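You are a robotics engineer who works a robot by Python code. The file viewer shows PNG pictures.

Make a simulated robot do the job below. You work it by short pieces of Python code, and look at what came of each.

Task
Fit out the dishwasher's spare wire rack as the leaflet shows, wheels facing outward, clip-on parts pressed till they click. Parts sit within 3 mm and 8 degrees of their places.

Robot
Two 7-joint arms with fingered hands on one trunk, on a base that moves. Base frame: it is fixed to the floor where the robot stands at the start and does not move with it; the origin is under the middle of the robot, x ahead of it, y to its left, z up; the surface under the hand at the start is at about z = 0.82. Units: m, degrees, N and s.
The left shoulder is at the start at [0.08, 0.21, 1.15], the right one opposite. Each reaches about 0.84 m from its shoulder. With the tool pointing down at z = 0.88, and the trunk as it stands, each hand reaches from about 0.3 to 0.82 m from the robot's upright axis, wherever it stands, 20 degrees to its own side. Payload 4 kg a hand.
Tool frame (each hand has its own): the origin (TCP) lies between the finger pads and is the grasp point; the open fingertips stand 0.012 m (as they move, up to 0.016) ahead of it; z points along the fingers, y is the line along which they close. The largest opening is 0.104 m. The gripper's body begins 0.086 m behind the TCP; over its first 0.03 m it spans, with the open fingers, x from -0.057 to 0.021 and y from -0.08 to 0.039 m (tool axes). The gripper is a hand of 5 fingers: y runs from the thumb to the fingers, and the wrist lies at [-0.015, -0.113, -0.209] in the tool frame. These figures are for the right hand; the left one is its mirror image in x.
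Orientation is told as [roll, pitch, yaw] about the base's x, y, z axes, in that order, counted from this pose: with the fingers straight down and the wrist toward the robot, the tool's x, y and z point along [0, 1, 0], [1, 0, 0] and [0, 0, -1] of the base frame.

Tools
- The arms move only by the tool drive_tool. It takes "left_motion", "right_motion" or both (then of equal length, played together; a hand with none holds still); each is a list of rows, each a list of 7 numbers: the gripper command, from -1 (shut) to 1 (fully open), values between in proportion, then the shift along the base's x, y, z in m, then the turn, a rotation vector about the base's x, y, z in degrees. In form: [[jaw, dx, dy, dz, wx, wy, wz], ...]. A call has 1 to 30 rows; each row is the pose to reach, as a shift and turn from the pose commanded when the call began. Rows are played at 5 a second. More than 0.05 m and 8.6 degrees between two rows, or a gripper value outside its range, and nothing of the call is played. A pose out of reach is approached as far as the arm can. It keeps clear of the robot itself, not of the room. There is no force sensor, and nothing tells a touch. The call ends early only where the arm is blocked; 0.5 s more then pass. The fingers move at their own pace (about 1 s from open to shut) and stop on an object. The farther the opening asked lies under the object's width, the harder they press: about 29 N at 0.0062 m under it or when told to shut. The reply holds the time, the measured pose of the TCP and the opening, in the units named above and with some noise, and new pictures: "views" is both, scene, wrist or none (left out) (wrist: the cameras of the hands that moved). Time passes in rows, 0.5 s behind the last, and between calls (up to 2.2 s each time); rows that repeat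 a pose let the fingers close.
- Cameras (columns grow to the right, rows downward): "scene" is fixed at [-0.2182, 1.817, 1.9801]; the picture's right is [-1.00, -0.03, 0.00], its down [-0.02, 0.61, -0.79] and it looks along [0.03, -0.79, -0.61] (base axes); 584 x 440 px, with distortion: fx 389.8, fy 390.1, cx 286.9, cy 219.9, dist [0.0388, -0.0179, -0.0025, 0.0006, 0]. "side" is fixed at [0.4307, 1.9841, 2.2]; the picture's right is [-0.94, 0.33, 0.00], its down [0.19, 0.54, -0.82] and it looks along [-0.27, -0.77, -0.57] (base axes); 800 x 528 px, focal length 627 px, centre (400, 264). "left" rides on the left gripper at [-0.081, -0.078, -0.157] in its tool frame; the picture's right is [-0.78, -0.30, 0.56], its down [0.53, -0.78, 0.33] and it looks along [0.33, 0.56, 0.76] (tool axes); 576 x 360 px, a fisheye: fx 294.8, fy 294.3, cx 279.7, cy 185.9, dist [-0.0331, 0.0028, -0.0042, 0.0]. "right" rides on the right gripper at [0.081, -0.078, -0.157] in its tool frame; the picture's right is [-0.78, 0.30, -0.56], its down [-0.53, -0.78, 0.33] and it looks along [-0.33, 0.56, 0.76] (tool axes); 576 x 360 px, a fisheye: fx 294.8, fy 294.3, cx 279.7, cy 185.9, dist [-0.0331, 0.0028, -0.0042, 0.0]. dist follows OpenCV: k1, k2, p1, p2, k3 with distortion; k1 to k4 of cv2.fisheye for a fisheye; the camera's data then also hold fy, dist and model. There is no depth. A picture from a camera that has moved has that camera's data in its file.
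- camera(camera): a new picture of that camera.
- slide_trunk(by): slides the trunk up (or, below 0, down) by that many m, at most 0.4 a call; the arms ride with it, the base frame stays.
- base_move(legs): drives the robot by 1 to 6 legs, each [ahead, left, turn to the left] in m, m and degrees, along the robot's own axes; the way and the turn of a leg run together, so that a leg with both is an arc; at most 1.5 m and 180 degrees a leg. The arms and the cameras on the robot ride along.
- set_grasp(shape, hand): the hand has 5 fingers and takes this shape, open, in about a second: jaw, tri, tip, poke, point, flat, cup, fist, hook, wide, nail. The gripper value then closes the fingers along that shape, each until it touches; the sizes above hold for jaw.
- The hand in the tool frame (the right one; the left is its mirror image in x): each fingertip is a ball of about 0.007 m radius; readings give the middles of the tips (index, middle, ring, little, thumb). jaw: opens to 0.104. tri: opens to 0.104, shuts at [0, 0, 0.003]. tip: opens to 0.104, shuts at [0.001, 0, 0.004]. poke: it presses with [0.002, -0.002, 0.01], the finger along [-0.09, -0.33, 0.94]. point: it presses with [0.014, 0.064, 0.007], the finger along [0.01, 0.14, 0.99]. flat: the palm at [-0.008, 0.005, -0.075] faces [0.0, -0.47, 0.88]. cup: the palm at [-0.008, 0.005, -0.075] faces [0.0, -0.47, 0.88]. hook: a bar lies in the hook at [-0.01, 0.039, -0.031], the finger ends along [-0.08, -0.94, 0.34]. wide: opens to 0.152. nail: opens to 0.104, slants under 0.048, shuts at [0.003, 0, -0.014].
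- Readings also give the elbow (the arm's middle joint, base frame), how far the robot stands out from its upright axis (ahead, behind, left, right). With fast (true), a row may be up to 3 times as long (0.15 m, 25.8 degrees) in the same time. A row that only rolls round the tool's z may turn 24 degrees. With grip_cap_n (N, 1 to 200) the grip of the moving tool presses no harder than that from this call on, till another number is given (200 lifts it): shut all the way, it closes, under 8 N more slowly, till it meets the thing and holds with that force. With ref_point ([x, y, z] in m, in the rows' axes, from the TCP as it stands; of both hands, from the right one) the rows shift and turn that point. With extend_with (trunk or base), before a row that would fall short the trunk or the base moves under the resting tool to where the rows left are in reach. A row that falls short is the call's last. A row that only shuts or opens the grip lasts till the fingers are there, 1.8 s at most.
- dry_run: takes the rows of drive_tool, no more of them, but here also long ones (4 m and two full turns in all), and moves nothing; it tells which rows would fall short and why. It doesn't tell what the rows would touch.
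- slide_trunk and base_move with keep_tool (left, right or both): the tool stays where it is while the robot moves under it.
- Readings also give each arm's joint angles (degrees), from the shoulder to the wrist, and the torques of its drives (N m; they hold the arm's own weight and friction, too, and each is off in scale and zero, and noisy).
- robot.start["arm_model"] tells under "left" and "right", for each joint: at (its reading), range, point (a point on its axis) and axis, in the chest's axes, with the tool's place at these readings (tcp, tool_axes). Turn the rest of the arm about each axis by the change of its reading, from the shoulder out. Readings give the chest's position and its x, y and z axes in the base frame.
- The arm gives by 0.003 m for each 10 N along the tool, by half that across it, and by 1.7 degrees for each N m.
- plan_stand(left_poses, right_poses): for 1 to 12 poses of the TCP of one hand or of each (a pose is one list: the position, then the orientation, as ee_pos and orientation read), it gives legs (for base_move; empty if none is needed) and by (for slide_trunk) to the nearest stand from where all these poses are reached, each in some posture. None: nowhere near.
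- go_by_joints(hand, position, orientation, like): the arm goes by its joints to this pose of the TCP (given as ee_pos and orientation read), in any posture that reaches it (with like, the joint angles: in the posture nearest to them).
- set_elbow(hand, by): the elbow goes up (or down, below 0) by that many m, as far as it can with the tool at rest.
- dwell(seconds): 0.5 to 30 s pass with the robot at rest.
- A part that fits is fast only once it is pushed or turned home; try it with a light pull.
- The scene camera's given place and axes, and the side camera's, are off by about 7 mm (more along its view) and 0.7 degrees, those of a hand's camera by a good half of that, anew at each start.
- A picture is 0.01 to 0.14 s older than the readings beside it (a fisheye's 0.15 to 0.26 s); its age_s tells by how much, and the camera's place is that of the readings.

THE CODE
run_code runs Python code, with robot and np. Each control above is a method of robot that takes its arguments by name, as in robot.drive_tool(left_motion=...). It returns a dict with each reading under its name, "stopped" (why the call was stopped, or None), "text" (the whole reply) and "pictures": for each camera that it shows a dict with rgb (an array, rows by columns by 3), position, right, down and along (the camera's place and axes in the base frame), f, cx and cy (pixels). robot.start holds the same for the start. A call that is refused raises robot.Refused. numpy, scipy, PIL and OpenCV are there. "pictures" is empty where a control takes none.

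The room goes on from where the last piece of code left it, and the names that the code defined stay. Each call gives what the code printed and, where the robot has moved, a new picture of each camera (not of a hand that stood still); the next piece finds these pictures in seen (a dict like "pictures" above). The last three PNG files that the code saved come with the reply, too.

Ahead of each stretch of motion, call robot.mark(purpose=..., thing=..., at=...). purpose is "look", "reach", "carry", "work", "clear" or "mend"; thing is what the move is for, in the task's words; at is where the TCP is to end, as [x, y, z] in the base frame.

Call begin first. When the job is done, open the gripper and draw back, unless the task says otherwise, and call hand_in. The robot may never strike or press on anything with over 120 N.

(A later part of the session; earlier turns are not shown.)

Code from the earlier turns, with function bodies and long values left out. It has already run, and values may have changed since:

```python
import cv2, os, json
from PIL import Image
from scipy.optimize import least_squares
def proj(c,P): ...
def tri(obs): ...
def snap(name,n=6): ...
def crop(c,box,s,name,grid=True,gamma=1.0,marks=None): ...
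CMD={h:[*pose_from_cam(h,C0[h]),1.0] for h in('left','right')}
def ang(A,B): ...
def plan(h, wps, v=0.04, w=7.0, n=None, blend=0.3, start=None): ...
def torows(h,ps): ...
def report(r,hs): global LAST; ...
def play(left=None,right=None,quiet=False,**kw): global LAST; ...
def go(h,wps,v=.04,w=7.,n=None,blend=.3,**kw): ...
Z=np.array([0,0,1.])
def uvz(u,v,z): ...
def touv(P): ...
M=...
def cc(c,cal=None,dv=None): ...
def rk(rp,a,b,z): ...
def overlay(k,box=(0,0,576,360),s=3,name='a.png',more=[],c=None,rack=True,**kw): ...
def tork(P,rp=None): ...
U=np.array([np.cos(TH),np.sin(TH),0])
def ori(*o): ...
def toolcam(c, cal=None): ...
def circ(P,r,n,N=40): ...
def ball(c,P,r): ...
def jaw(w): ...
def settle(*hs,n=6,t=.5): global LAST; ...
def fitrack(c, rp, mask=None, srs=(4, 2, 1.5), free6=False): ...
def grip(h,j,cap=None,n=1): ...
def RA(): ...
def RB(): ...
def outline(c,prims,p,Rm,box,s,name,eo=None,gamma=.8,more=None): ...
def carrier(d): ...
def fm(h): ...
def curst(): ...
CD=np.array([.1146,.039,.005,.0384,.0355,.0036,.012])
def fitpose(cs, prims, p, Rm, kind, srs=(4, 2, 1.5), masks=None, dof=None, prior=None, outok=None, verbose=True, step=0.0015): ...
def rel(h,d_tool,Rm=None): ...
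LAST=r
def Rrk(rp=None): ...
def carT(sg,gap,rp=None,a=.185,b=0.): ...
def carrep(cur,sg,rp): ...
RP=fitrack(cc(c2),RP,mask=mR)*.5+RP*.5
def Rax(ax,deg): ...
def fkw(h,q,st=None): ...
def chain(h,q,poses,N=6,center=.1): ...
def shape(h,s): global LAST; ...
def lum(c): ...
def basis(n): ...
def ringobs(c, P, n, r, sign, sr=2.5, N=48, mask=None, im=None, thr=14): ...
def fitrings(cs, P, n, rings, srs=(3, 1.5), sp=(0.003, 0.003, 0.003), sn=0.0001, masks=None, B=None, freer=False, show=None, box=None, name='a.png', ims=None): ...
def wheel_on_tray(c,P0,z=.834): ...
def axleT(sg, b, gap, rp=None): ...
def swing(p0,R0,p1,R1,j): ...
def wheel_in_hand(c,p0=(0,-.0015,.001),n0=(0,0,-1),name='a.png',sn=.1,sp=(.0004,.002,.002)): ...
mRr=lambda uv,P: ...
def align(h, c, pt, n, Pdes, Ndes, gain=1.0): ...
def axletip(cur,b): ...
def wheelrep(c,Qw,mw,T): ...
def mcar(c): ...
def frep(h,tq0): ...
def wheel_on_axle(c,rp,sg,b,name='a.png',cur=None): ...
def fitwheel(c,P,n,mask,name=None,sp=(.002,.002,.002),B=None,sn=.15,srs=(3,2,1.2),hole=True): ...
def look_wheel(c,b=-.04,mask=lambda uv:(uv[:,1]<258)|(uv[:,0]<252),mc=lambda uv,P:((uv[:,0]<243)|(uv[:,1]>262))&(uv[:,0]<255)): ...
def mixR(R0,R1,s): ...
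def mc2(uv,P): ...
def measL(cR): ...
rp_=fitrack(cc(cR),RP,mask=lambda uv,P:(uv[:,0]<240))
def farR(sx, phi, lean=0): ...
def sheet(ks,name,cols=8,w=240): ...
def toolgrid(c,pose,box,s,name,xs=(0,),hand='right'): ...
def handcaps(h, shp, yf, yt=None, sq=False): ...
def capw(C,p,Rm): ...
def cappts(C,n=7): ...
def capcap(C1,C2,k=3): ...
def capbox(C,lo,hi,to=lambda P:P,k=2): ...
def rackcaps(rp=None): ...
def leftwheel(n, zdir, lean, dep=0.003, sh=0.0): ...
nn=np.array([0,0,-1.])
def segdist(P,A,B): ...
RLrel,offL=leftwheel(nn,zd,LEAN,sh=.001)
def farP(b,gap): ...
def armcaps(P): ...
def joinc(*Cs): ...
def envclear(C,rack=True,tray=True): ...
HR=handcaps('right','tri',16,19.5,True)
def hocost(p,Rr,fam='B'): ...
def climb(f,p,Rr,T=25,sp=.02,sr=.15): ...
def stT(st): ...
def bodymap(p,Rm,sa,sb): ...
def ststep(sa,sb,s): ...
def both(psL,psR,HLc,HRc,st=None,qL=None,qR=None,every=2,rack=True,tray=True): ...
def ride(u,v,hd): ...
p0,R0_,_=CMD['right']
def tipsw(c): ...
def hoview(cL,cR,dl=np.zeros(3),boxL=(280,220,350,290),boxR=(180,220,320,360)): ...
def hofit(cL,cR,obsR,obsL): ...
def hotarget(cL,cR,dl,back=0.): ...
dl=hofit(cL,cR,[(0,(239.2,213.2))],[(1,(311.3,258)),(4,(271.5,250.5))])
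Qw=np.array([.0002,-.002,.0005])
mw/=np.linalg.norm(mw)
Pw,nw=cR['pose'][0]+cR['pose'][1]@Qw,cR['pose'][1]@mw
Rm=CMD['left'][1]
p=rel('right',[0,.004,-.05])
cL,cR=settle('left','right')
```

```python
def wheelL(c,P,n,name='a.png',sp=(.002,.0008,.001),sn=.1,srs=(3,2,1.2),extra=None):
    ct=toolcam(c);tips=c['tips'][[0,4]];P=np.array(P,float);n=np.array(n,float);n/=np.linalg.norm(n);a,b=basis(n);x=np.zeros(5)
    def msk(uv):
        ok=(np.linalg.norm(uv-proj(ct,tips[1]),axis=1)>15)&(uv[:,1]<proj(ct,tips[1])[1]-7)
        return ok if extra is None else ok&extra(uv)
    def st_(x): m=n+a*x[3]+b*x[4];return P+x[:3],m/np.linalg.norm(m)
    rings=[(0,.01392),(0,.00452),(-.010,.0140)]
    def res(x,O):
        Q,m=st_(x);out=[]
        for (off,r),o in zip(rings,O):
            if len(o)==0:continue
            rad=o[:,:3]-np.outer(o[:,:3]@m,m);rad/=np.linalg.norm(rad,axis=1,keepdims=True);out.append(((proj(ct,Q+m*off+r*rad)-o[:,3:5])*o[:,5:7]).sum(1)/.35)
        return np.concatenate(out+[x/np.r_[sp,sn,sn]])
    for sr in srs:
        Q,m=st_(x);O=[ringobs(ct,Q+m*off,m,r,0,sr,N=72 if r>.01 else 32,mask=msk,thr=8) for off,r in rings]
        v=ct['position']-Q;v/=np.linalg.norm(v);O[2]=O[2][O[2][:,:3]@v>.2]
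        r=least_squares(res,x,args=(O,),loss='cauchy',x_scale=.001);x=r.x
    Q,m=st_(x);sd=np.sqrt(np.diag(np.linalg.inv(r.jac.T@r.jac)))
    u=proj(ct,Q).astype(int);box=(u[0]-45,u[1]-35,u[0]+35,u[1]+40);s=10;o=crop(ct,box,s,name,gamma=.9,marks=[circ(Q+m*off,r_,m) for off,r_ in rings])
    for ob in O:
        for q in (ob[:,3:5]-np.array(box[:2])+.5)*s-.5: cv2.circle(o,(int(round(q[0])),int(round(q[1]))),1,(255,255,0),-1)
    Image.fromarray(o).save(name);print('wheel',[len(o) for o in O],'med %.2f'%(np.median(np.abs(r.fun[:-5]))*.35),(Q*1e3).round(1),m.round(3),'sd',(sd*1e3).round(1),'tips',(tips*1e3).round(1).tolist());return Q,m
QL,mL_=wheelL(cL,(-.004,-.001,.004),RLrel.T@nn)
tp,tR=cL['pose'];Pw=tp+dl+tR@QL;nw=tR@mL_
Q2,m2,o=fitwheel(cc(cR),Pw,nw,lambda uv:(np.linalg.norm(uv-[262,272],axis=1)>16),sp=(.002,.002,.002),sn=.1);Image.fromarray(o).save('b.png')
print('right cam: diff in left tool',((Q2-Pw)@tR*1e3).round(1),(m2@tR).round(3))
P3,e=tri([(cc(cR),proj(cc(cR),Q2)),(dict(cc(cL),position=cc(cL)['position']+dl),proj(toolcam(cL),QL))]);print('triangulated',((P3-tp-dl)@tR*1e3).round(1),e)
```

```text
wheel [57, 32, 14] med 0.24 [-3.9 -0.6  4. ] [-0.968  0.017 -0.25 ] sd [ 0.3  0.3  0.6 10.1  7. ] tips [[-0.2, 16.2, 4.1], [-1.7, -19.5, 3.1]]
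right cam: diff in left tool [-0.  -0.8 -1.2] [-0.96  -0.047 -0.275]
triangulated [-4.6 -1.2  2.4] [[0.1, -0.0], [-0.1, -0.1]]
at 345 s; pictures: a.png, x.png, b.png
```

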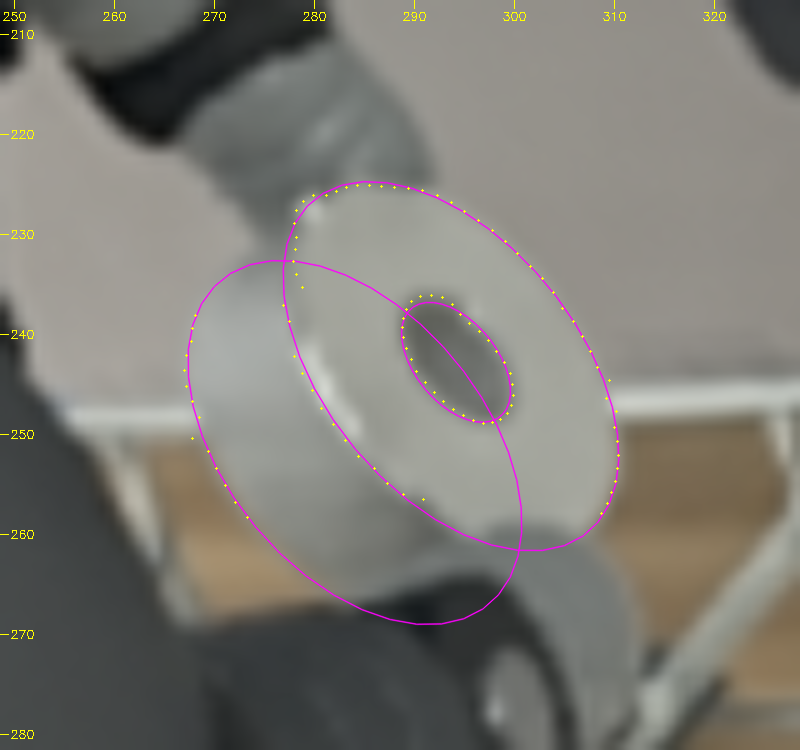

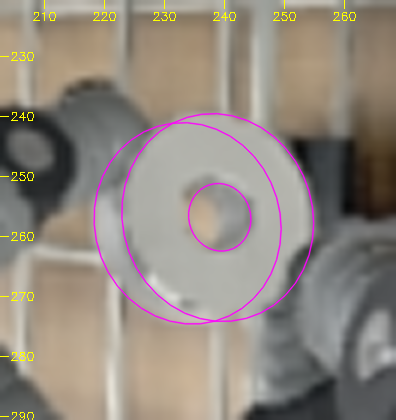

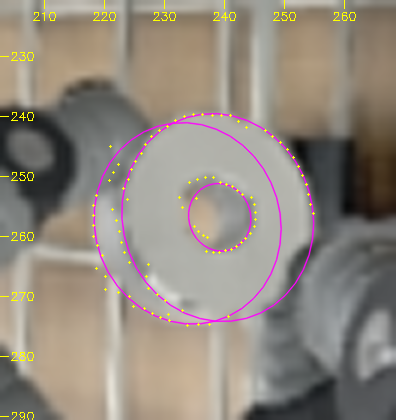

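```python
QL=np.array([-.0041,-.0008,.0035]);mL_=np.array([-.967,0,-.255]);mL_/=np.linalg.norm(mL_)
def farpose(b,gap,QL,mL,phi=-10,rp=None,under=0):
    rp=RP if rp is None else rp
    R1=farR(-1,phi);R2=np.array([-mL,np.cross(np.array([0,0,1.])-mL*mL[2],-mL),np.array([0,0,1.])-mL*mL[2]]).T;R2/=np.linalg.norm(R2,axis=0)
    Rm=R1@R2.T;Rm=Rax(Rm[:,1],-under)@Rm;return rk(rp,.2095+gap,b,.0795)-Rm@QL,Rm
pF,RFm=farpose(-.04,.009,QL,mL_,under=2);print((RFm@mL_)@Rrk(),touv(pF))
HLs=handcaps('left','tip',17,19.5,True)
pl0,Rl0,_=CMD['left'];pr0,Rr0,_=CMD['right']
psL=plan('left',[(uvz(.76,.19,1.01),mixR(Rl0,RFm,.4),None),(pF+Z*.06-RA()*.004,RFm,None),(pF,RFm,None,.015)],v=.035,w=7)
pRw=uvz(.62,-.16,1.0);RRw=ori(25,10,0)
psR=plan('right',[(pRw,RRw,jaw(.038))],v=.03,w=6)
print(len(psL),len(psR))
oL,oR=both(psL,psR,HLs,HR)
for i in range(len(oL)-8,len(oL)):
    q,P,p,Rm=oL[i];C=capw(HLs,p,Rm);print(i,capcap(joinc(C,armcaps(P)),rackcaps(),1),capbox(C,(.1825,-.058,.06),(.1995,.058,.1),tork,1),envclear(joinc(C,armcaps(P)),False,True))
N=len(psL);print(robot.dry_run(left_motion=torows('left',psL),right_motion=torows('right',psR+[psR[-1]]*(N-len(psR))))['text'])
```

```text
[ 0.99939083 -0.00606023  0.03436929] [0.8732399  0.29302043 0.91269313]
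18 10
0 L [-20.  -5. -26. 111. -85. -89.  90.] 26 (54, 'rack') R [ -3.  34. -21.  86.  53. -81.  53.] 34 (20, 'shelf') ('thIP', 'th0', 41.5)
2 L [-14.   1. -21. 112. -76. -91.  83.] 24 (39, 'rack') R [  7.  36. -30.  88.  54. -84.  47.] 31 (26, 'shelf') ('cam', 'th2', 37.6)
4 L [-11.   9. -10. 108. -67. -95.  76.] 20 (12, 'rack') R [ 19.  39. -42.  91.  56. -85.  41.] 30 (43, 'shelf') ('cam', 'ix0', 106.2)
6 L [-15.  20.   7.  99. -64. -97.  69.] 18 (-15, 'rack') R [ 30.  44. -54.  94.  58. -84.  34.] 31 (68, 'shelf') ('fore', 'cam', 157.5)
8 L [-21.  35.  28.  84. -71. -95.  65.] 20 (10, 'rack') R [ 40.  49. -65.  97.  60. -80.  29.] 35 (51, 'rwall') ('fore', 'cam', 209.8)
10 L [-18.  52.  46.  65. -86. -92.  67.] 23 (23, 'rack') R [ 43.  53. -70.  97.  64. -76.  30.] 39 (32, 'rwall') ('elbow', 'cam', 195.2)
12 L [ -7.  64.  55.  42. -96. -94.  75.] 21 (11, 'rack') R [ 44.  56. -74.  97.  66. -73.  31.] 42 (21, 'rwall') ('elbow', 'cam', 185.0)
14 L [ -3.  65.  57.  34. -98. -93.  81.] 22 (4, 'rack') R [ 45.  58. -76.  97.  68. -71.  32.] 44 (14, 'rwall') ('elbow', 'cam', 196.8)
16 L [ -1.  64.  57.  29. -98. -91.  85.] 24 (4, 'rack') R [ 45.  60. -78.  97.  69. -70.  33.] 45 (10, 'rwall') ('elbow', 'cam', 207.1)
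17 L [ -1.  64.  57.  28. -97. -91.  86.] 24 (2, 'rack') R [ 45.  60. -78.  97.  69. -70.  33.] 45 (8, 'rwall') ('elbow', 'cam', 209.2)
10 [('th0', 'top', 32.3)] [('th0', 46.4)] (43, 'shelf')
11 [('th0', 'top', 32.2)] [('th0', 35.6)] (44, 'shelf')
12 [('th0', 'top', 32.0)] [('th0', 26.2)] (33, 'wall')
13 [('th0', 'top', 28.7)] [('th0', 16.2)] (23, 'wall')
14 [('th0', 'top', 25.5)] [('th0', 6.5)] (22, 'wall')
15 [('ix0', 'top', 27.6)] [('th0', 5.9)] (21, 'wall')
16 [('rg2', 'top', 20.6)] [('th0', 6.6)] (21, 'wall')
17 [('rg2', 'top', 17.9)] [('th0', 6.8)] (20, 'wall')
every row is in reach
left fingertips at the last pose, as now bent (base frame): [[0.902, 0.215, 0.91], [0.901, 0.184, 0.969], [0.887, 0.183, 0.979], [0.876, 0.182, 0.986], [0.898, 0.18, 0.904]]
right fingertips at the last pose, as now bent (base frame): [[0.624, -0.22, 0.996], [0.621, -0.236, 0.988], [0.594, -0.273, 1.04], [0.592, -0.285, 1.041], [0.575, -0.223, 1.001]]
at 345 s; pictures: scene, side
```

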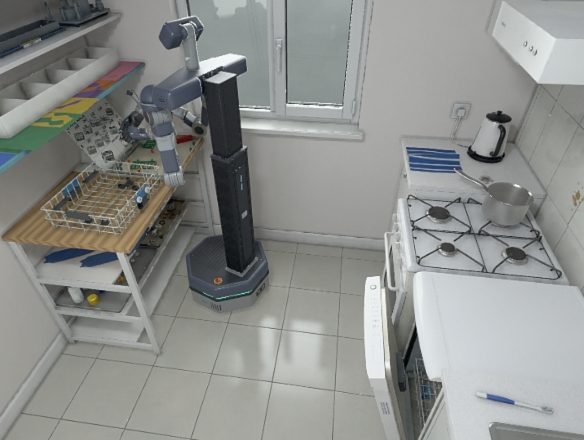

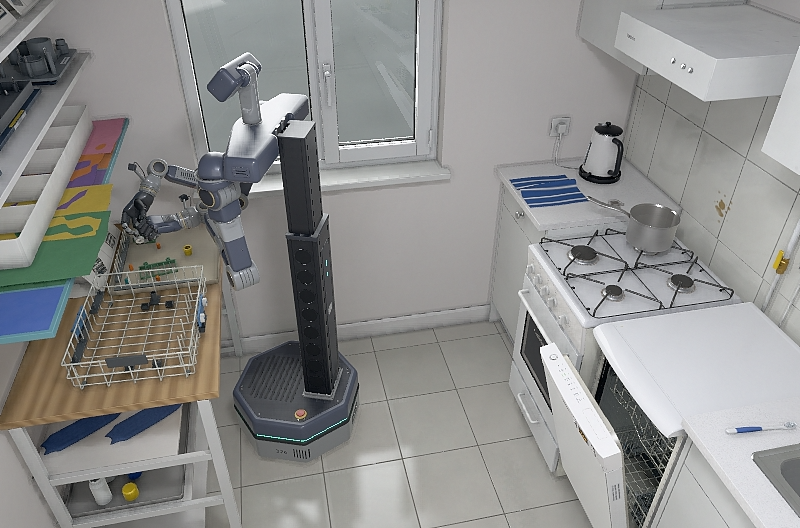

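```python
stN=curst();x,y,th=LAST['robot x, y, heading'];print(stN,touv([x,y,0]),touv(LAST['left_elbow']),touv(LAST['right_elbow']))
st2=[stN[0]+U[0]*.035,stN[1]+U[1]*.035,stN[2],stN[3]+.05]
Pn=fkw('left',np.array(LAST['left_joint angles']))[2];print(touv(Pn).round(3),np.linalg.norm(Pn[3]-Pn[1]),np.linalg.norm(Pn[5]-Pn[3]))
dd=U*.035+Z*.05
pRw=uvz(.55,-.15,.97);RRw=ori(25,10,-5)
psR=plan('right',[(pRw,RRw,jaw(.038))],v=.035,w=6.5)
pl1=uvz(.69,.12,1.0);Rl1=mixR(Rl0,RFm,.12)
psL=plan('left',[(pl1,Rl1,None)],n=len(psR))
oL,oR=both(psL,psR,HLs,HR)
psL2=plan('left',[(uvz(.80,.23,1.01),mixR(Rl0,RFm,.6),None),(pF+Z*.06-RA()*.004,RFm,None),(pF,RFm,None,.015)],v=.035,w=7,start=[pl1+dd,Rl1,-1])
oL2,oR2=both(psL2,[[pRw+dd,RRw,0]],HLs,HR,st=st2,qL=oL[-1][0],qR=oR[-1][0],every=1)
print([touv(o[1][3]).round(2).tolist() for o in oL2[::2]])
```

```text
[0.212, 0.0541, np.float64(-28.451325455769943), 1.2698] [0.20737705 0.07989243 0.        ] [0.33313235 0.2831825  0.9713    ] [ 0.33789594 -0.1971186   1.0089    ]
[[0.359 0.244 1.34 ]
 [0.359 0.244 1.27 ]
 [0.353 0.25  1.18 ]
 [0.331 0.284 0.973]
 [0.363 0.203 1.019]
 [0.434 0.02  1.074]
 [0.5   0.042 1.068]] 0.3007131898026839 0.300670478288896
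0 L [-21.  -5. -26. 111. -86. -89.  91.] 26 (55, 'rack') R [ -2.  33. -21.  86.  53. -81.  53.] 34 (22, 'shelf') ('th1', 'th0', 39.0)
2 L [-16.  -6. -28. 111. -85. -88.  90.] 27 (54, 'rack') R [  9.  31. -31.  94.  51. -86.  48.] 29 (49, 'shelf') ('cam', 'th2', 54.9)
4 L [-12.  -7. -29. 111. -83. -86.  90.] 29 (52, 'rack') R [ 25.  29. -43. 102.  49. -89.  39.] 26 (89, 'tray') ('cam', 'th2', 56.1)
6 L [ -7.  -7. -30. 112. -82. -85.  90.] 30 (41, 'rack') R [ 42.  27. -57. 110.  45. -90.  29.] 25 (71, 'tray') ('cam', 'cam', 102.3)
8 L [ -3.  -8. -32. 112. -81. -84.  89.] 31 (35, 'rack') R [ 54.  28. -69. 113.  45. -88.  25.] 27 (63, 'tray') ('cam', 'cam', 115.8)
0 L [ -0.  -7. -33. 112. -80. -85.  88.] 30 (71, 'rack') R [ 56.  31. -72. 113.  47. -86.  27.] 29 (104, 'rwall') ('cam', 'cam', 120.3)
1 L [  2.  -4. -33. 111. -76. -88.  86.] 27 (59, 'rack') R [ 58.  34. -75. 113.  48. -84.  29.] 31 (91, 'rwall') ('cam', 'cam', 136.6)
2 L [  4.   1. -31. 109. -70. -93.  84.] 22 (42, 'rack') R [ 59.  36. -78. 113.  50. -82.  31.] 33 (80, 'rwall') ('fore', 'cam', 139.9)
3 L [  4.   5. -27. 107. -65. -96.  82.] 19 (29, 'rack') R [ 60.  39. -80. 113.  51. -80.  32.] 34 (69, 'rwall') ('fore', 'cam', 148.8)
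4 L [  3.  10. -20. 104. -62. -99.  80.] 16 (21, 'rack') R [ 60.  41. -82. 113.  52. -78.  34.] 34 (60, 'rwall') ('fore', 'cam', 164.7)
5 L [  -0.   14.  -12.   99.  -59. -101.   78.] 14 (21, 'rack') R [ 60.  42. -83. 113.  53. -77.  35.] 34 (53, 'rwall') ('fore', 'cam', 187.1)
6 L [  -4.   19.   -2.   94.  -59. -102.   75.] 13 (26, 'rack') R [ 61.  44. -85. 113.  54. -76.  36.] 34 (46, 'rwall') ('fore', 'cam', 214.2)
7 L [  -9.   25.   10.   87.  -61. -102.   73.] 13 (35, 'rack') R [ 61.  45. -86. 113.  55. -74.  37.] 34 (41, 'rwall') ('fore', 'ix1', 234.8)
8 L [ -12.   31.   21.   79.  -65. -100.   72.] 15 (34, 'rack') R [ 61.  47. -86. 113.  55. -73.  37.] 34 (36, 'rwall') ('fore', 'ix0', 235.1)
9 L [-14.  40.  33.  69. -72. -98.  72.] 17 (27, 'rack') R [ 61.  48. -87. 113.  56. -73.  38.] 34 (33, 'rwall') ('elbow', 'th0', 216.5)
10 L [-12.  48.  42.  58. -80. -96.  73.] 19 (19, 'rack') R [ 61.  48. -88. 113.  56. -72.  38.] 34 (30, 'rwall') ('elbow', 'cam', 198.3)
11 L [ -9.  53.  49.  50. -86. -94.  76.] 21 (11, 'rack') R [ 61.  49. -88. 113.  57. -71.  39.] 34 (27, 'rwall') ('elbow', 'cam', 189.7)
12 L [ -8.  55.  53.  45. -89. -92.  79.] 23 (5, 'rack') R [ 61.  50. -89. 113.  57. -71.  39.] 34 (25, 'rwall') ('elbow', 'cam', 188.0)
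13 L [ -8.  56.  56.  42. -92. -91.  81.] 24 (4, 'rack') R [ 61.  50. -89. 113.  57. -70.  40.] 34 (23, 'rwall') ('elbow', 'cam', 187.4)
14 L [ -7.  56.  57.  40. -93. -89.  84.] 26 (5, 'rack') R [ 61.  51. -89. 113.  57. -70.  40.] 34 (21, 'rwall') ('elbow', 'cam', 189.7)
15 L [ -6.  56.  58.  37. -94. -88.  86.] 27 (4, 'rack') R [ 61.  51. -90. 113.  58. -70.  40.] 34 (20, 'rwall') ('elbow', 'cam', 192.5)
16 L [ -6.  56.  59.  36. -94. -88.  86.] 27 (2, 'rack') R [ 61.  51. -90. 113.  58. -69.  40.] 34 (19, 'rwall') ('elbow', 'cam', 193.2)
[[0.35, 0.27, 1.02], [0.39, 0.26, 1.02], [0.43, 0.24, 1.02], [0.47, 0.21, 1.03], [0.51, 0.16, 1.05], [0.56, 0.11, 1.11], [0.59, 0.11, 1.14], [0.6, 0.11, 1.14], [0.6, 0.11, 1.14]]
at 345 s; pictures: none, as the robot has not moved
```

```python
robot.mark(purpose='clear',thing='wheel',at=(pRw+dd).tolist())
play(right=psR)
def trunk(by):
    r=robot.slide_trunk(by=by)
    for h in('left','right'): CMD[h][0]=CMD[h][0]+Z*by
    report(r,['left','right']);print(r['chest position']);return r
robot.mark(purpose='carry',thing='wheel',at=pF.tolist())
trunk(.05);ride(.243,.08,-22)
pl0,Rl0,_=CMD['left']
psL=plan('left',[(uvz(.80,.23,1.02),mixR(Rl0,RFm,.6),None),(pF+Z*.06-RA()*.003,RFm,None),(pF+Z*.035,RFm,None,.015)],v=.035,w=7)
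oL,oR=both(psL,[CMD['right']],HLs,HR,every=2)
print(robot.dry_run(left_motion=torows('left',psL))['text'])
```

```text
right t 347.3 pos [0.5313, -0.2116, 0.9676] [24.8, 9.6, -11.1] err mm [ 0.7 -3.  -2.4] deg [-0.3 -0.4  0.1] w 0.0386 q [18.2, 13.9, -22.0, 113.7, 31.3, -99.1, 10.0]
left t 348.5 pos [0.6684, -0.0061, 1.0719] [-23.4, -45.2, 30.2] err mm [ 2.2  1.7 -2.1] deg [ 0.4  0.1 -0.1] w 0.0202 q [-21.8, -6.0, -25.7, 110.9, -87.0, -88.3, 90.7]
right t 348.5 pos [0.5334, -0.2104, 1.0174] [24.9, 9.7, -11.1] err mm [ 2.8 -1.8 -2.6] deg [-0.2 -0.3  0.1] w 0.0386 q [19.1, 14.0, -23.3, 113.5, 31.5, -98.7, 10.3]
[0.2147, 0.0534, 1.3201]
left t 350.0 pos [0.7037, -0.0109, 1.0723] [-23.4, -45.2, 30.3] err mm [ 5.1  6.9 -1.7] deg [0.4 0.1 0.2] w 0.0202 q [-21.8, -5.9, -25.7, 111.0, -87.0, -88.3, 90.6]
right t 350.0 pos [0.5698, -0.2141, 1.0183] [24.9, 9.6, -10.9] err mm [ 7.5  4.1 -1.7] deg [-0.2 -0.4  0.5] w 0.0386 q [19.1, 14.1, -23.3, 113.5, 31.5, -98.8, 10.3]
base uv [0.241 0.075 0.   ] -22.3 elbows [0.37 0.28 1.02] [ 0.27 -0.19  1.02] [0.2536, 0.0495, 1.3192]
0 L [-21.  -4. -28. 110. -86. -91.  90.] 24 (51, 'rack') R [  23.   14.  -26.  114.   33. -100.   10.] 15 (113, 'tray') ('cam', 'cam', 69.8)
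2 L [-15.  -0. -24. 110. -78. -94.  86.] 21 (42, 'rack') R [ 29.  15. -33. 114.  34. -99.  12.] 16 (113, 'tray') ('cam', 'cam', 103.5)
4 L [-12.   5. -16. 108. -69. -98.  81.] 17 (28, 'rack') R [ 36.  16. -41. 114.  36. -97.  14.] 18 (113, 'tray') ('fore', 'cam', 130.7)
6 L [ -13.   13.   -1.  103.  -63. -100.   76.] 15 (20, 'rack') R [ 43.  19. -49. 114.  38. -96.  16.] 19 (113, 'tray') ('fore', 'cam', 173.5)
8 L [-19.  23.  19.  92. -65. -99.  71.] 16 (28, 'shelf') R [ 50.  22. -58. 114.  41. -93.  19.] 22 (113, 'tray') ('fore', 'cam', 227.1)
10 L [-21.  39.  40.  75. -76. -95.  69.] 20 (33, 'shelf') R [ 55.  26. -67. 114.  44. -90.  23.] 25 (113, 'tray') ('elbow', 'th0', 207.8)
12 L [-12.  54.  54.  52. -90. -92.  75.] 23 (17, 'rack') R [ 59.  32. -74. 114.  48. -86.  27.] 29 (100, 'rwall') ('elbow', 'cam', 181.4)
14 L [-10.  57.  60.  45. -95. -90.  80.] 25 (6, 'rack') R [ 62.  37. -79. 114.  51. -81.  31.] 33 (75, 'rwall') ('elbow', 'cam', 183.4)
15 L [-10.  57.  61.  44. -96. -89.  80.] 26 (6, 'rack') R [ 62.  39. -82. 114.  52. -80.  32.] 33 (65, 'rwall') ('elbow', 'cam', 182.2)
every row is in reach
left fingertips at the last pose, as now bent (base frame): [[0.907, 0.222, 0.945], [0.907, 0.191, 1.004], [0.893, 0.189, 1.014], [0.882, 0.189, 1.021], [0.901, 0.187, 0.94]]
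at 350 s; pictures: scene, right, left, side
```

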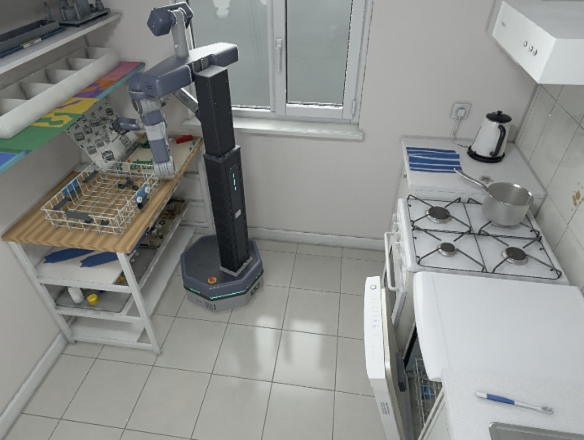

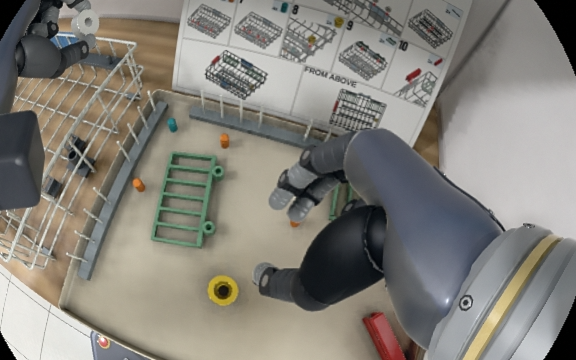

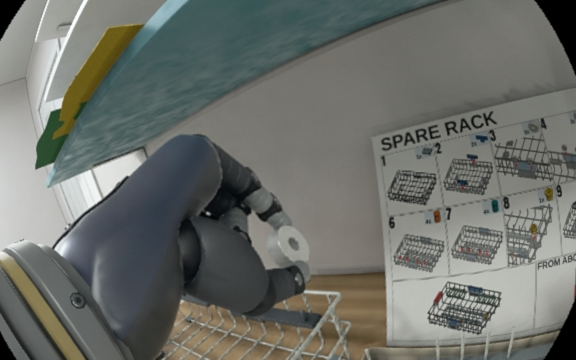

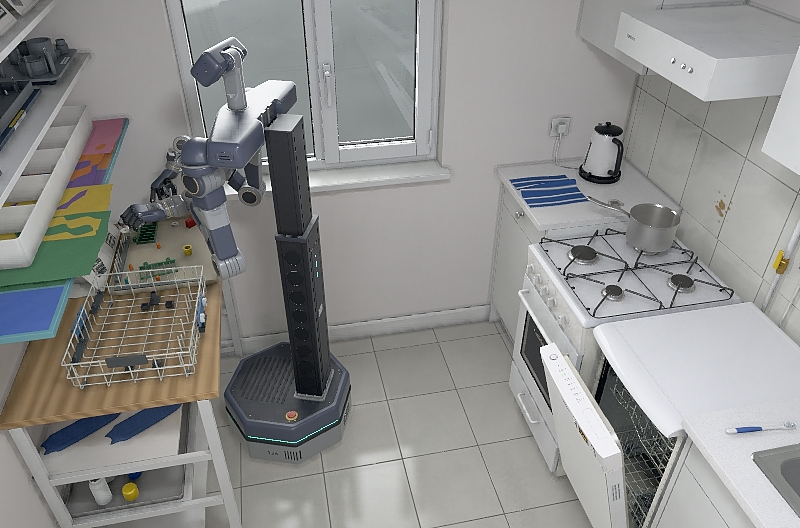

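```python
def resync(h,c):
    p,Rm=c['pose'];p=.5*(p+c['read'][0]);CMD[h][0]=p.copy();CMD[h][1]=Rm.copy()
cL,cR=settle('left','right');resync('left',cL);resync('right',cR);vTray=cR['name']
pl0,Rl0,_=CMD['left']
psL=plan('left',[(uvz(.80,.23,1.015),mixR(Rl0,RFm,.6),None),(pF+Z*.06-RA()*.003,RFm,None),(pF+Z*.035,RFm,None,.015)],v=.035,w=7)
robot.mark(purpose='carry',thing='wheel',at=pF.tolist())
r=play(left=psL);print(touv(r['left_elbow']))
cL=settle('left');QL,mL_=wheelL(cL,QL,mL_,name='b.png')
overlay(cL['name'],s=3,name='a.png',c=cc(cL));
```

```text
shot L67
  left act-cmd [ 5.3  7.2 -2. ] [0.37 0.03 0.3 ] read-cmd [ 5.1  6.5 -2.6] w 0.0202 tips [[-0.2, 16.2, 4.1], [8.7, -2.6, -58.7], [0.3, -19.3, 3.4]]
shot R81
  right act-cmd [ 8.1  5.1 -1.4] [-0.16 -0.4   0.42] read-cmd [ 6.5  4.4 -1.6] w 0.0386 tips [[9.7, 24.6, 3.7], [-9.6, 25.6, 3.9], [-0.2, -26.8, 2.7]]
left t 353.9 pos [0.8996, 0.1978, 0.9478] [12.8, -9.9, 80.1] err mm [-0.2  0.9  0.1] deg [-0.1  0.  -0.1] w 0.0202 q [8.4, 47.4, 7.1, 45.0, -52.5, -105.4, 84.2]
[0.59546583 0.18889617 1.1003    ]
shot L68
  left act-cmd [-0.1  1.   0.3] [0.01 0.15 0.07] read-cmd [-0.3  0.8  0.3] w 0.0202 tips [[-0.2, 16.2, 4.1], [8.7, -2.6, -58.7], [0.3, -19.3, 3.4]]
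wheel [58, 32, 19] med 0.21 [-4.  -1.   3.1] [-0.97  -0.009 -0.245] sd [0.3 0.3 0.6 8.9 7.8] tips [[-0.2, 16.2, 4.1], [0.3, -19.3, 3.4]]
at 354 s; pictures: scene, left, side, b.png, a.png
```

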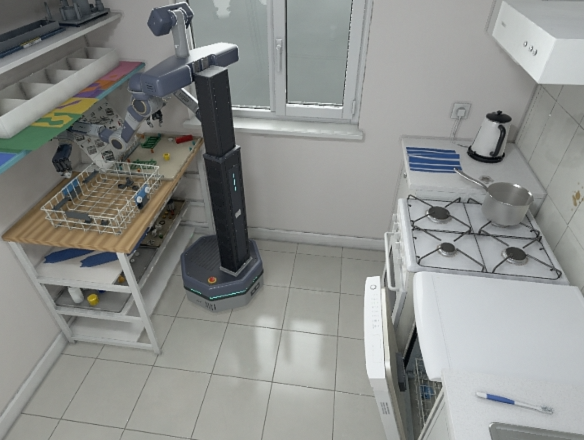

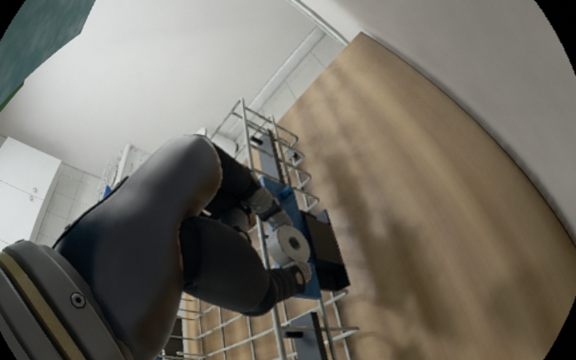

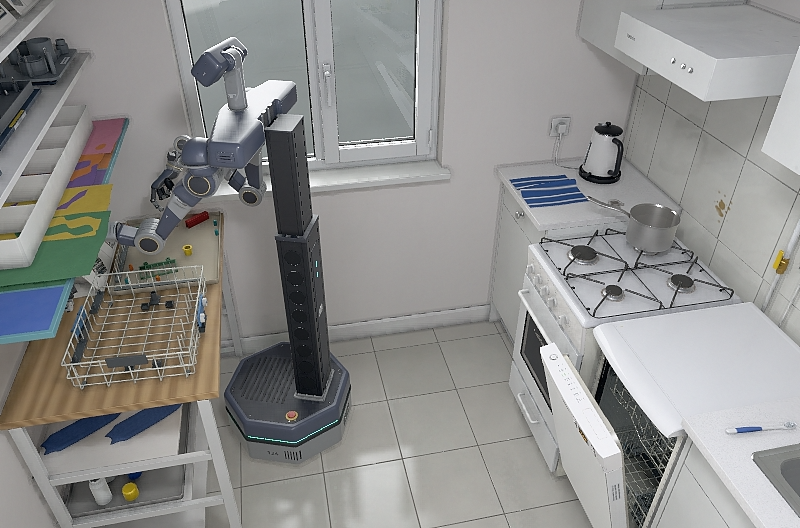

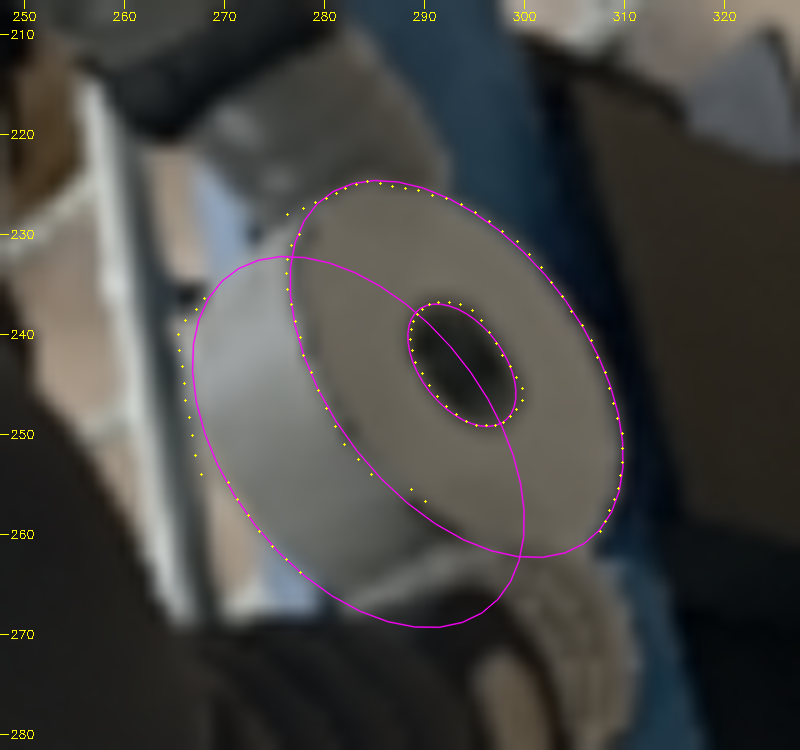

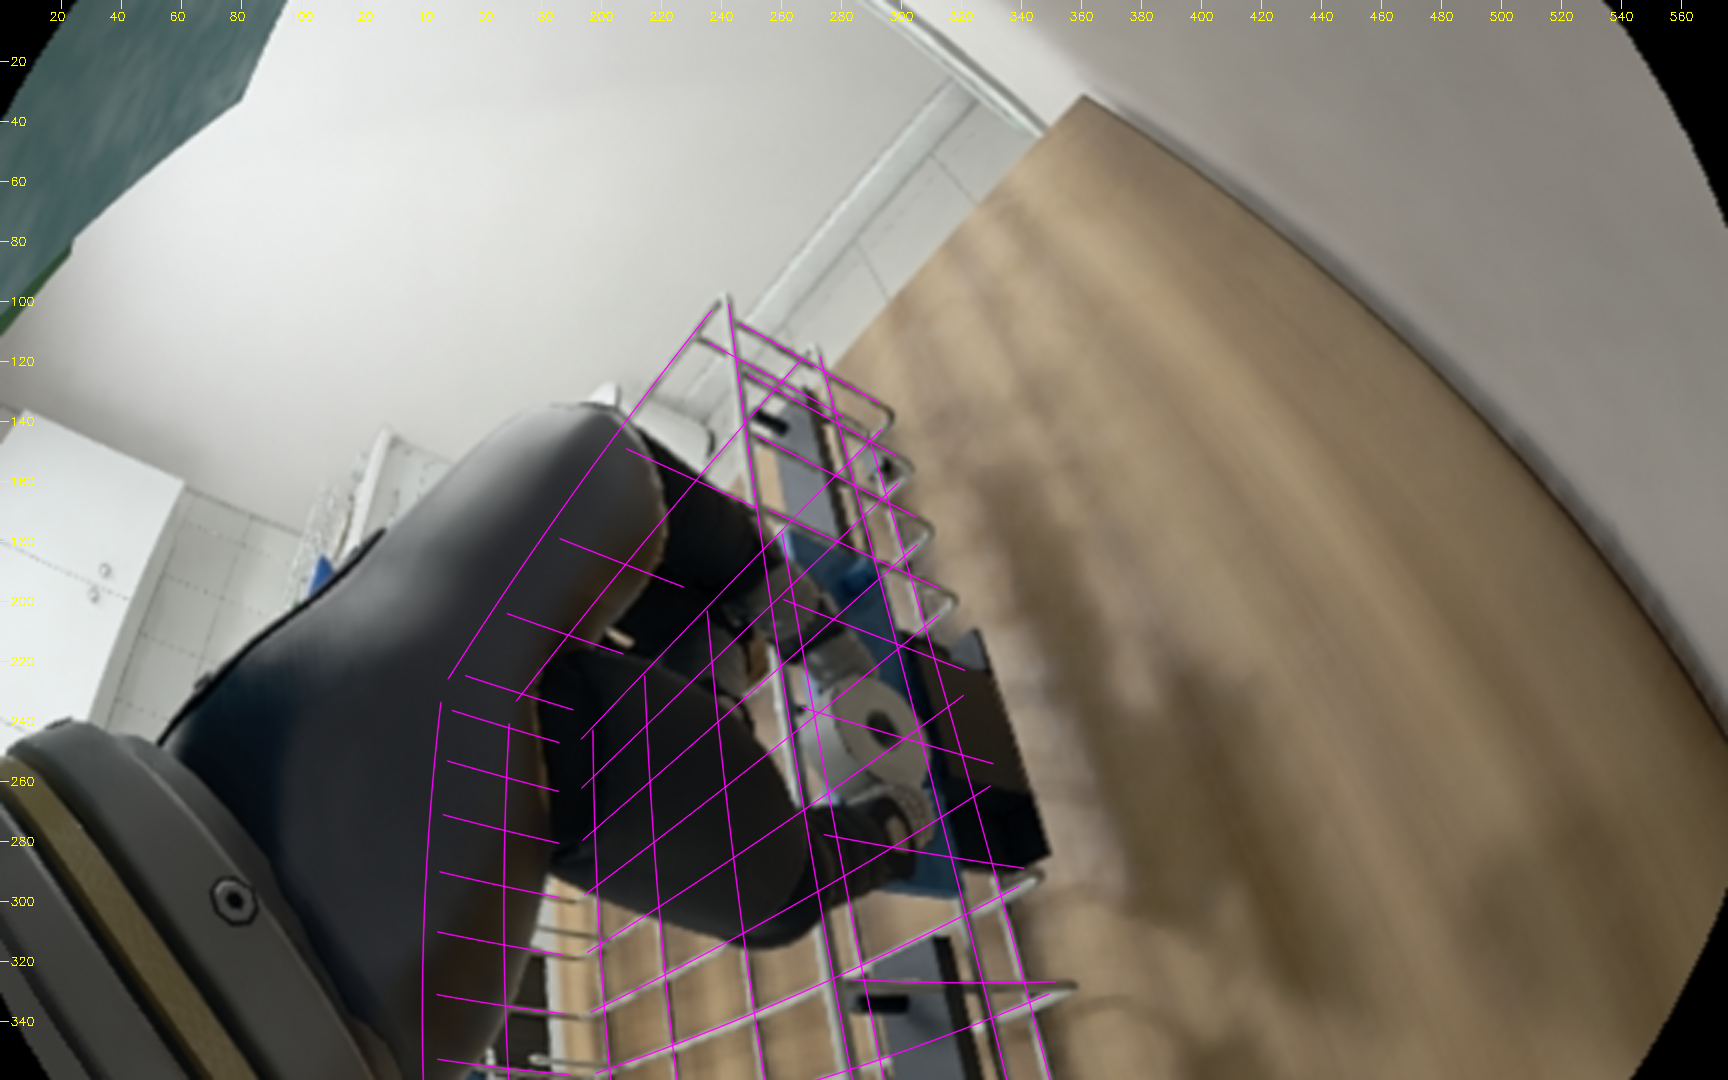

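```python
def hmask(c,C,pad=2.5):
    # mask of pixels hidden by the camera's own hand (capsule model)
    ct=toolcam(c);M=np.zeros((360,576),np.uint8);P,r,ix=cappts(C,12)
    for p,rr,i in zip(P,r,ix):
        if C[0][i].startswith('cam'):continue
        dd_=np.linalg.norm(p-ct['position'])
        if dd_>rr*1.1: cv2.fillPoly(M,[np.round(ball(ct,p,rr)).astype(np.int32)],1)
    return M
def maskf(M,pad=2):
    M=cv2.dilate(M,np.ones((2*pad+1,2*pad+1),np.uint8));return lambda uv,P=None:M[np.clip(np.nan_to_num(uv[:,1]).round().astype(int),0,359),np.clip(np.nan_to_num(uv[:,0]).round().astype(int),0,575)]==0
def addwheel(M,c,Q,m):
    ct=toolcam(c);pts=np.vstack([proj(ct,circ(Q-m*o,.0142,m)) for o in(0,.01)]);M=M.copy();cv2.fillConvexPoly(M,cv2.convexHull(np.round(pts).astype(np.int32)),1);return M
def more(c,n=24):
    s=snap(c['hand'],n);c['rgb']=s['rgb'];return c
more(cL);M=addwheel(hmask(cL,HLs),cL,QL,mL_);mk_=maskf(M)
rp_=fitrack(cc(cL),RP,mask=mk_)
p0,R0_=carT(1,-.0365,rp_);o=outline(cc(cL),carrier(CD),p0,R0_,(250,165,360,310),9,'a.png',gamma=.45)
o=np.clip(cL['rgb'],0,255).astype(np.uint8).copy();o[M>0]=o[M>0]//2+np.array([100,0,0],np.uint8);Image.fromarray(o).resize((1152,720)).save('b.png')
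```

```text
Traceback (most recent call last):
  File "code194", line 15, in <module>
    more(cL);M=addwheel(hmask(cL,HLs),cL,QL,mL_);mk_=maskf(M)
                        ~~~~~^^^^^^^^
  File "code194", line 7, in hmask
    if dd_>rr*1.1: cv2.fillPoly(M,[np.round(ball(ct,p,rr)).astype(np.int32)],1)
                   ~~~~~~~~~~~~^^^^^^^^^^^^^^^^^^^^^^^^^^^^^^^^^^^^^^^^^^^^^^^^
cv2.error: OpenCV(4.12.0) /io/opencv/modules/imgproc/src/drawing.cpp:2426: error: (-215:Assertion failed) p.checkVector(2, CV_32S) > 0 in function 'fillPoly'
at 354 s; pictures: none, as the robot has not moved
```

```python
def hmask(c,C):
    ct=toolcam(c);M=np.zeros((360,576),np.uint8);P,r,ix=cappts(C,12)
    for p,rr,i in zip(P,r,ix):
        if C[0][i].startswith('cam'):continue
        if np.linalg.norm(p-ct['position'])>rr*1.1: cv2.fillPoly(M,[np.round(proj(ct,ball(ct,p,rr))).astype(np.int32)],1)
    return M
M=addwheel(hmask(cL,HLs),cL,QL,mL_);mk_=maskf(M)
rp_=fitrack(cc(cL),RP,mask=mk_)
p0,R0_=carT(1,-.0365,rp_);o=outline(cc(cL),carrier(CD),p0,R0_,(250,165,360,310),9,'a.png',gamma=.45)
o=np.clip(cL['rgb'],0,255).astype(np.uint8).copy();o[M>0]=o[M>0]//2+np.array([100,0,0],np.uint8);Image.fromarray(o).resize((1152,720)).save('b.png')
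```

```text
fitrack n 74 med 0.22 uvz [0.6611 0.3441 0.8316] yaw -9.68 []
at 354 s; pictures: a.png, b.png
```

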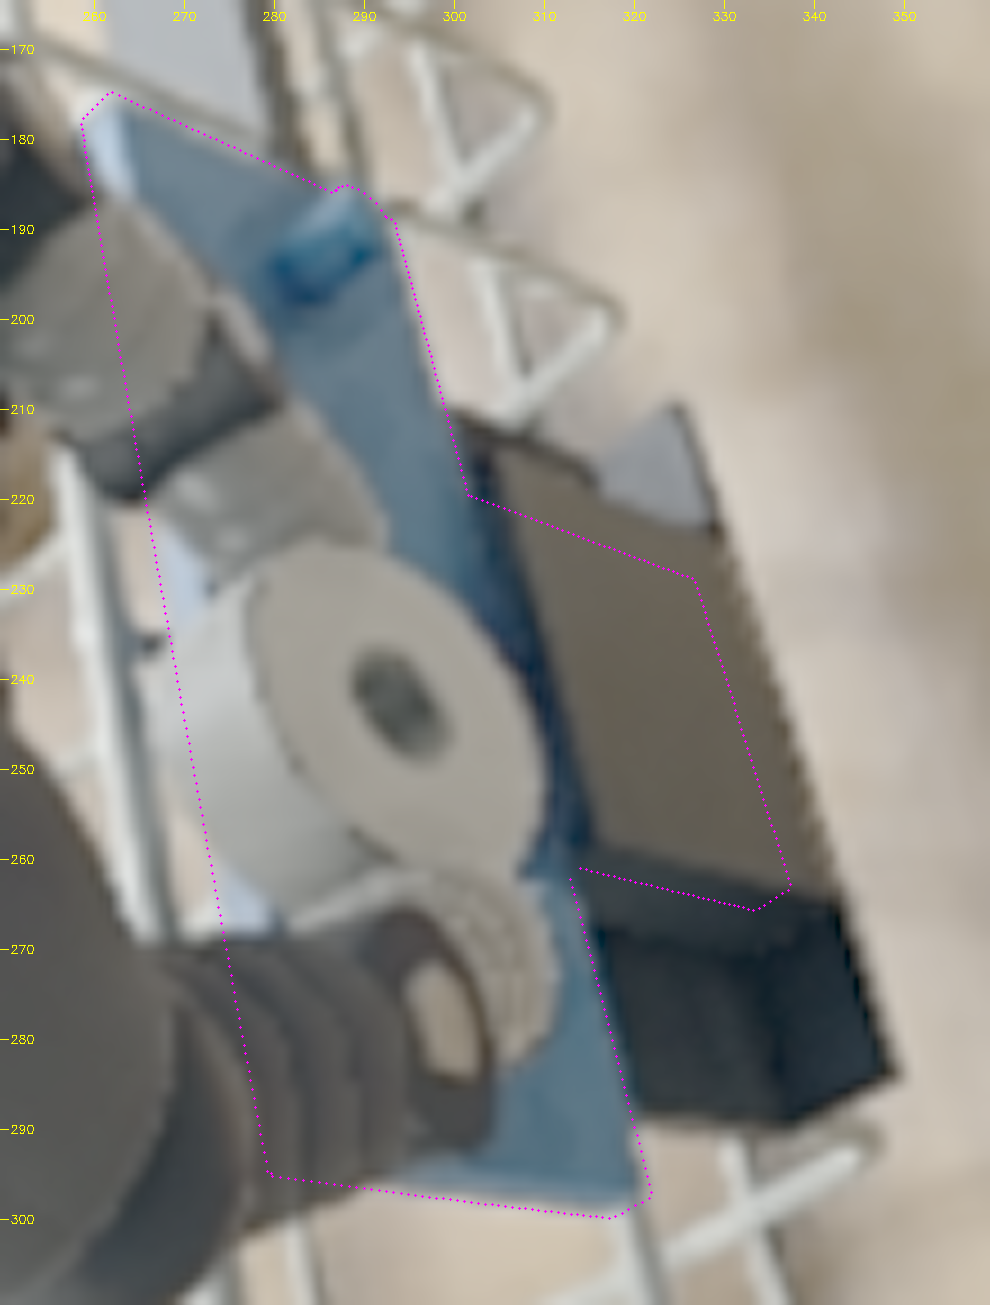

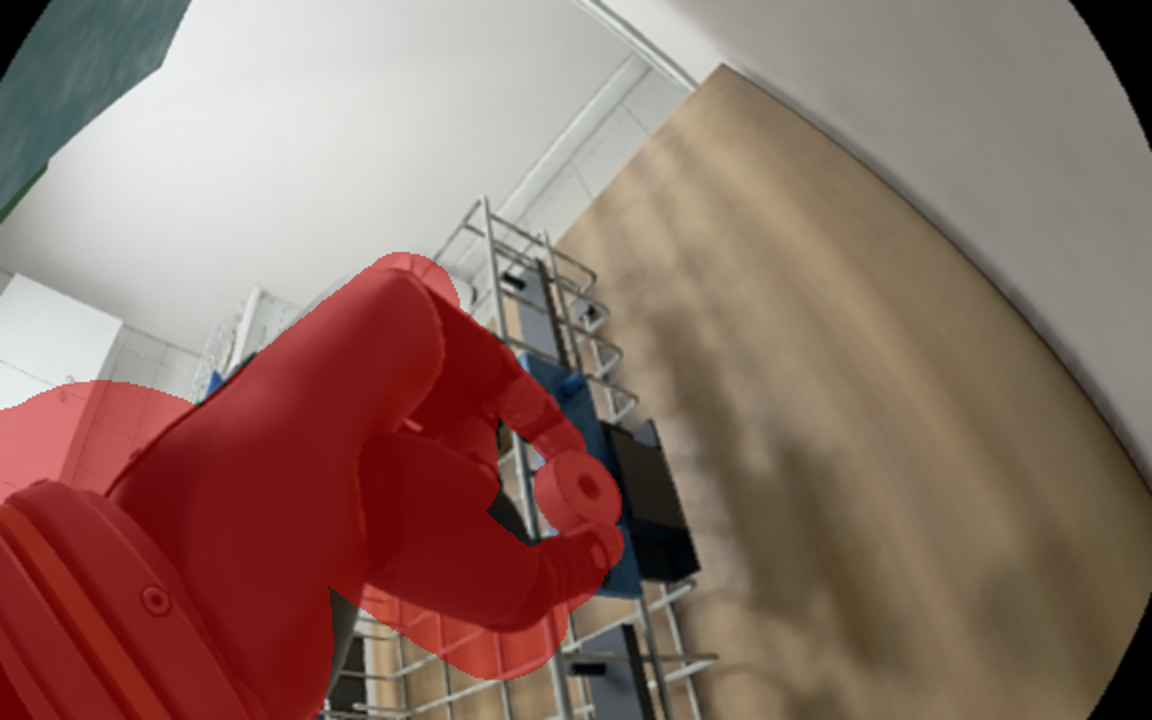

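```python
def farfit(cs_,Ms,rp,name='a.png',box=None,cur=None,prior=[.001,.002,.001,.02,.01,.006],srs=(3,2,1.5),wheels=()):
    p0,R0=carT(1,-.0365,rp) if cur is None else cur;B=np.zeros((6,6));Rr=Rrk(rp);B[:3,:3]=Rr;B[3:,3:]=Rr
    bar=[carrier(CD)[i] for i in(0,2,3)];m=R0@[0,.04,0];pr_=[(x[0],x[1]-[0,.04,0],x[2]-[0,.04,0],*x[3:]) for x in bar]
    cams=[cc(c) for c in cs_];ms=[]
    for c,M in zip(cams,Ms):
        M=M.copy();hs=np.array([[a,b,z] for a in(.18,.197) for b in(-.047,.047) for z in(.02,.0605)])
        cv2.fillConvexPoly(M,cv2.convexHull(np.round(proj(c,rk(rp,*hs.T))).astype(np.int32)),1)
        for b_ in wheels: cv2.fillConvexPoly(M,cv2.convexHull(np.round(np.vstack([proj(c,circ(rk(rp,a,b_,.0795),.015,RA())) for a in(.188,.2)])).astype(np.int32)),1)
        ms.append(maskf(M,1))
    kind=lambda a:(a[...,2]-a[...,0])/(a.sum(-1)+30)/.14
    p,Rm,E=fitpose(cams,pr_,p0+m,R0,kind,srs=srs,masks=ms,dof=B,prior=prior,step=.001)
    u=proj(cams[-1],p).astype(int);box=box or (u[0]-55,u[1]-80,u[0]+45,min(u[1]+85,360))
    outline(cams[-1],pr_,p,Rm,box,8,name,E[-1],gamma=.45);cur=(p-Rm@[0,.04,0],Rm);carrep(cur,1,rp);return cur
cur_=farfit([cL],[M],rp_);T=axletip(cur_,-.04);print(tork(T,rp_));wheelrep(cL,QL,mL_,T)
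cA,MA=cL,M
nA=Rrk(rp_)[:,0];nD=Rax(RB(),-2)@nA;print(nD@Rrk())
p,Rm=align('left',cL,QL-.010*mL_,mL_,T+nA*.006,nD)
print((p-CMD['left'][0])@Rrk()*1e3,ang(Rm,CMD['left'][1]))
print(robot.dry_run(left_motion=torows('left',[[p,Rm,-1]]))['text'])
```

```text
fit n [88] med 0.20 d mm [-2.3  2.8 -2.4] deg [0.6 0.4 0. ] sd [0.44 0.4  0.5  6.41 7.35 4.71]
tongue tip (a,b,z) [181.9   2.7  22.1] top [182.6   2.1  97.1] rot about a,b,z [0.5 0.5 0. ]
[ 0.19694433 -0.03775349  0.07676208]
hole - tip (a,b,z) [10.9  0.4 35.4] axis [ 1.    -0.012  0.02 ]
[0.99938681 0.00283455 0.03489936]
[ -4.95236452  -0.2599238  -35.2530011 ] 1.2036066373195973
every row is in reach
left fingertips at the last pose, as now bent (base frame): [[0.896, 0.216, 0.912], [0.896, 0.185, 0.971], [0.881, 0.183, 0.981], [0.87, 0.183, 0.988], [0.891, 0.181, 0.907]]
at 354 s; pictures: scene, side, a.png
```

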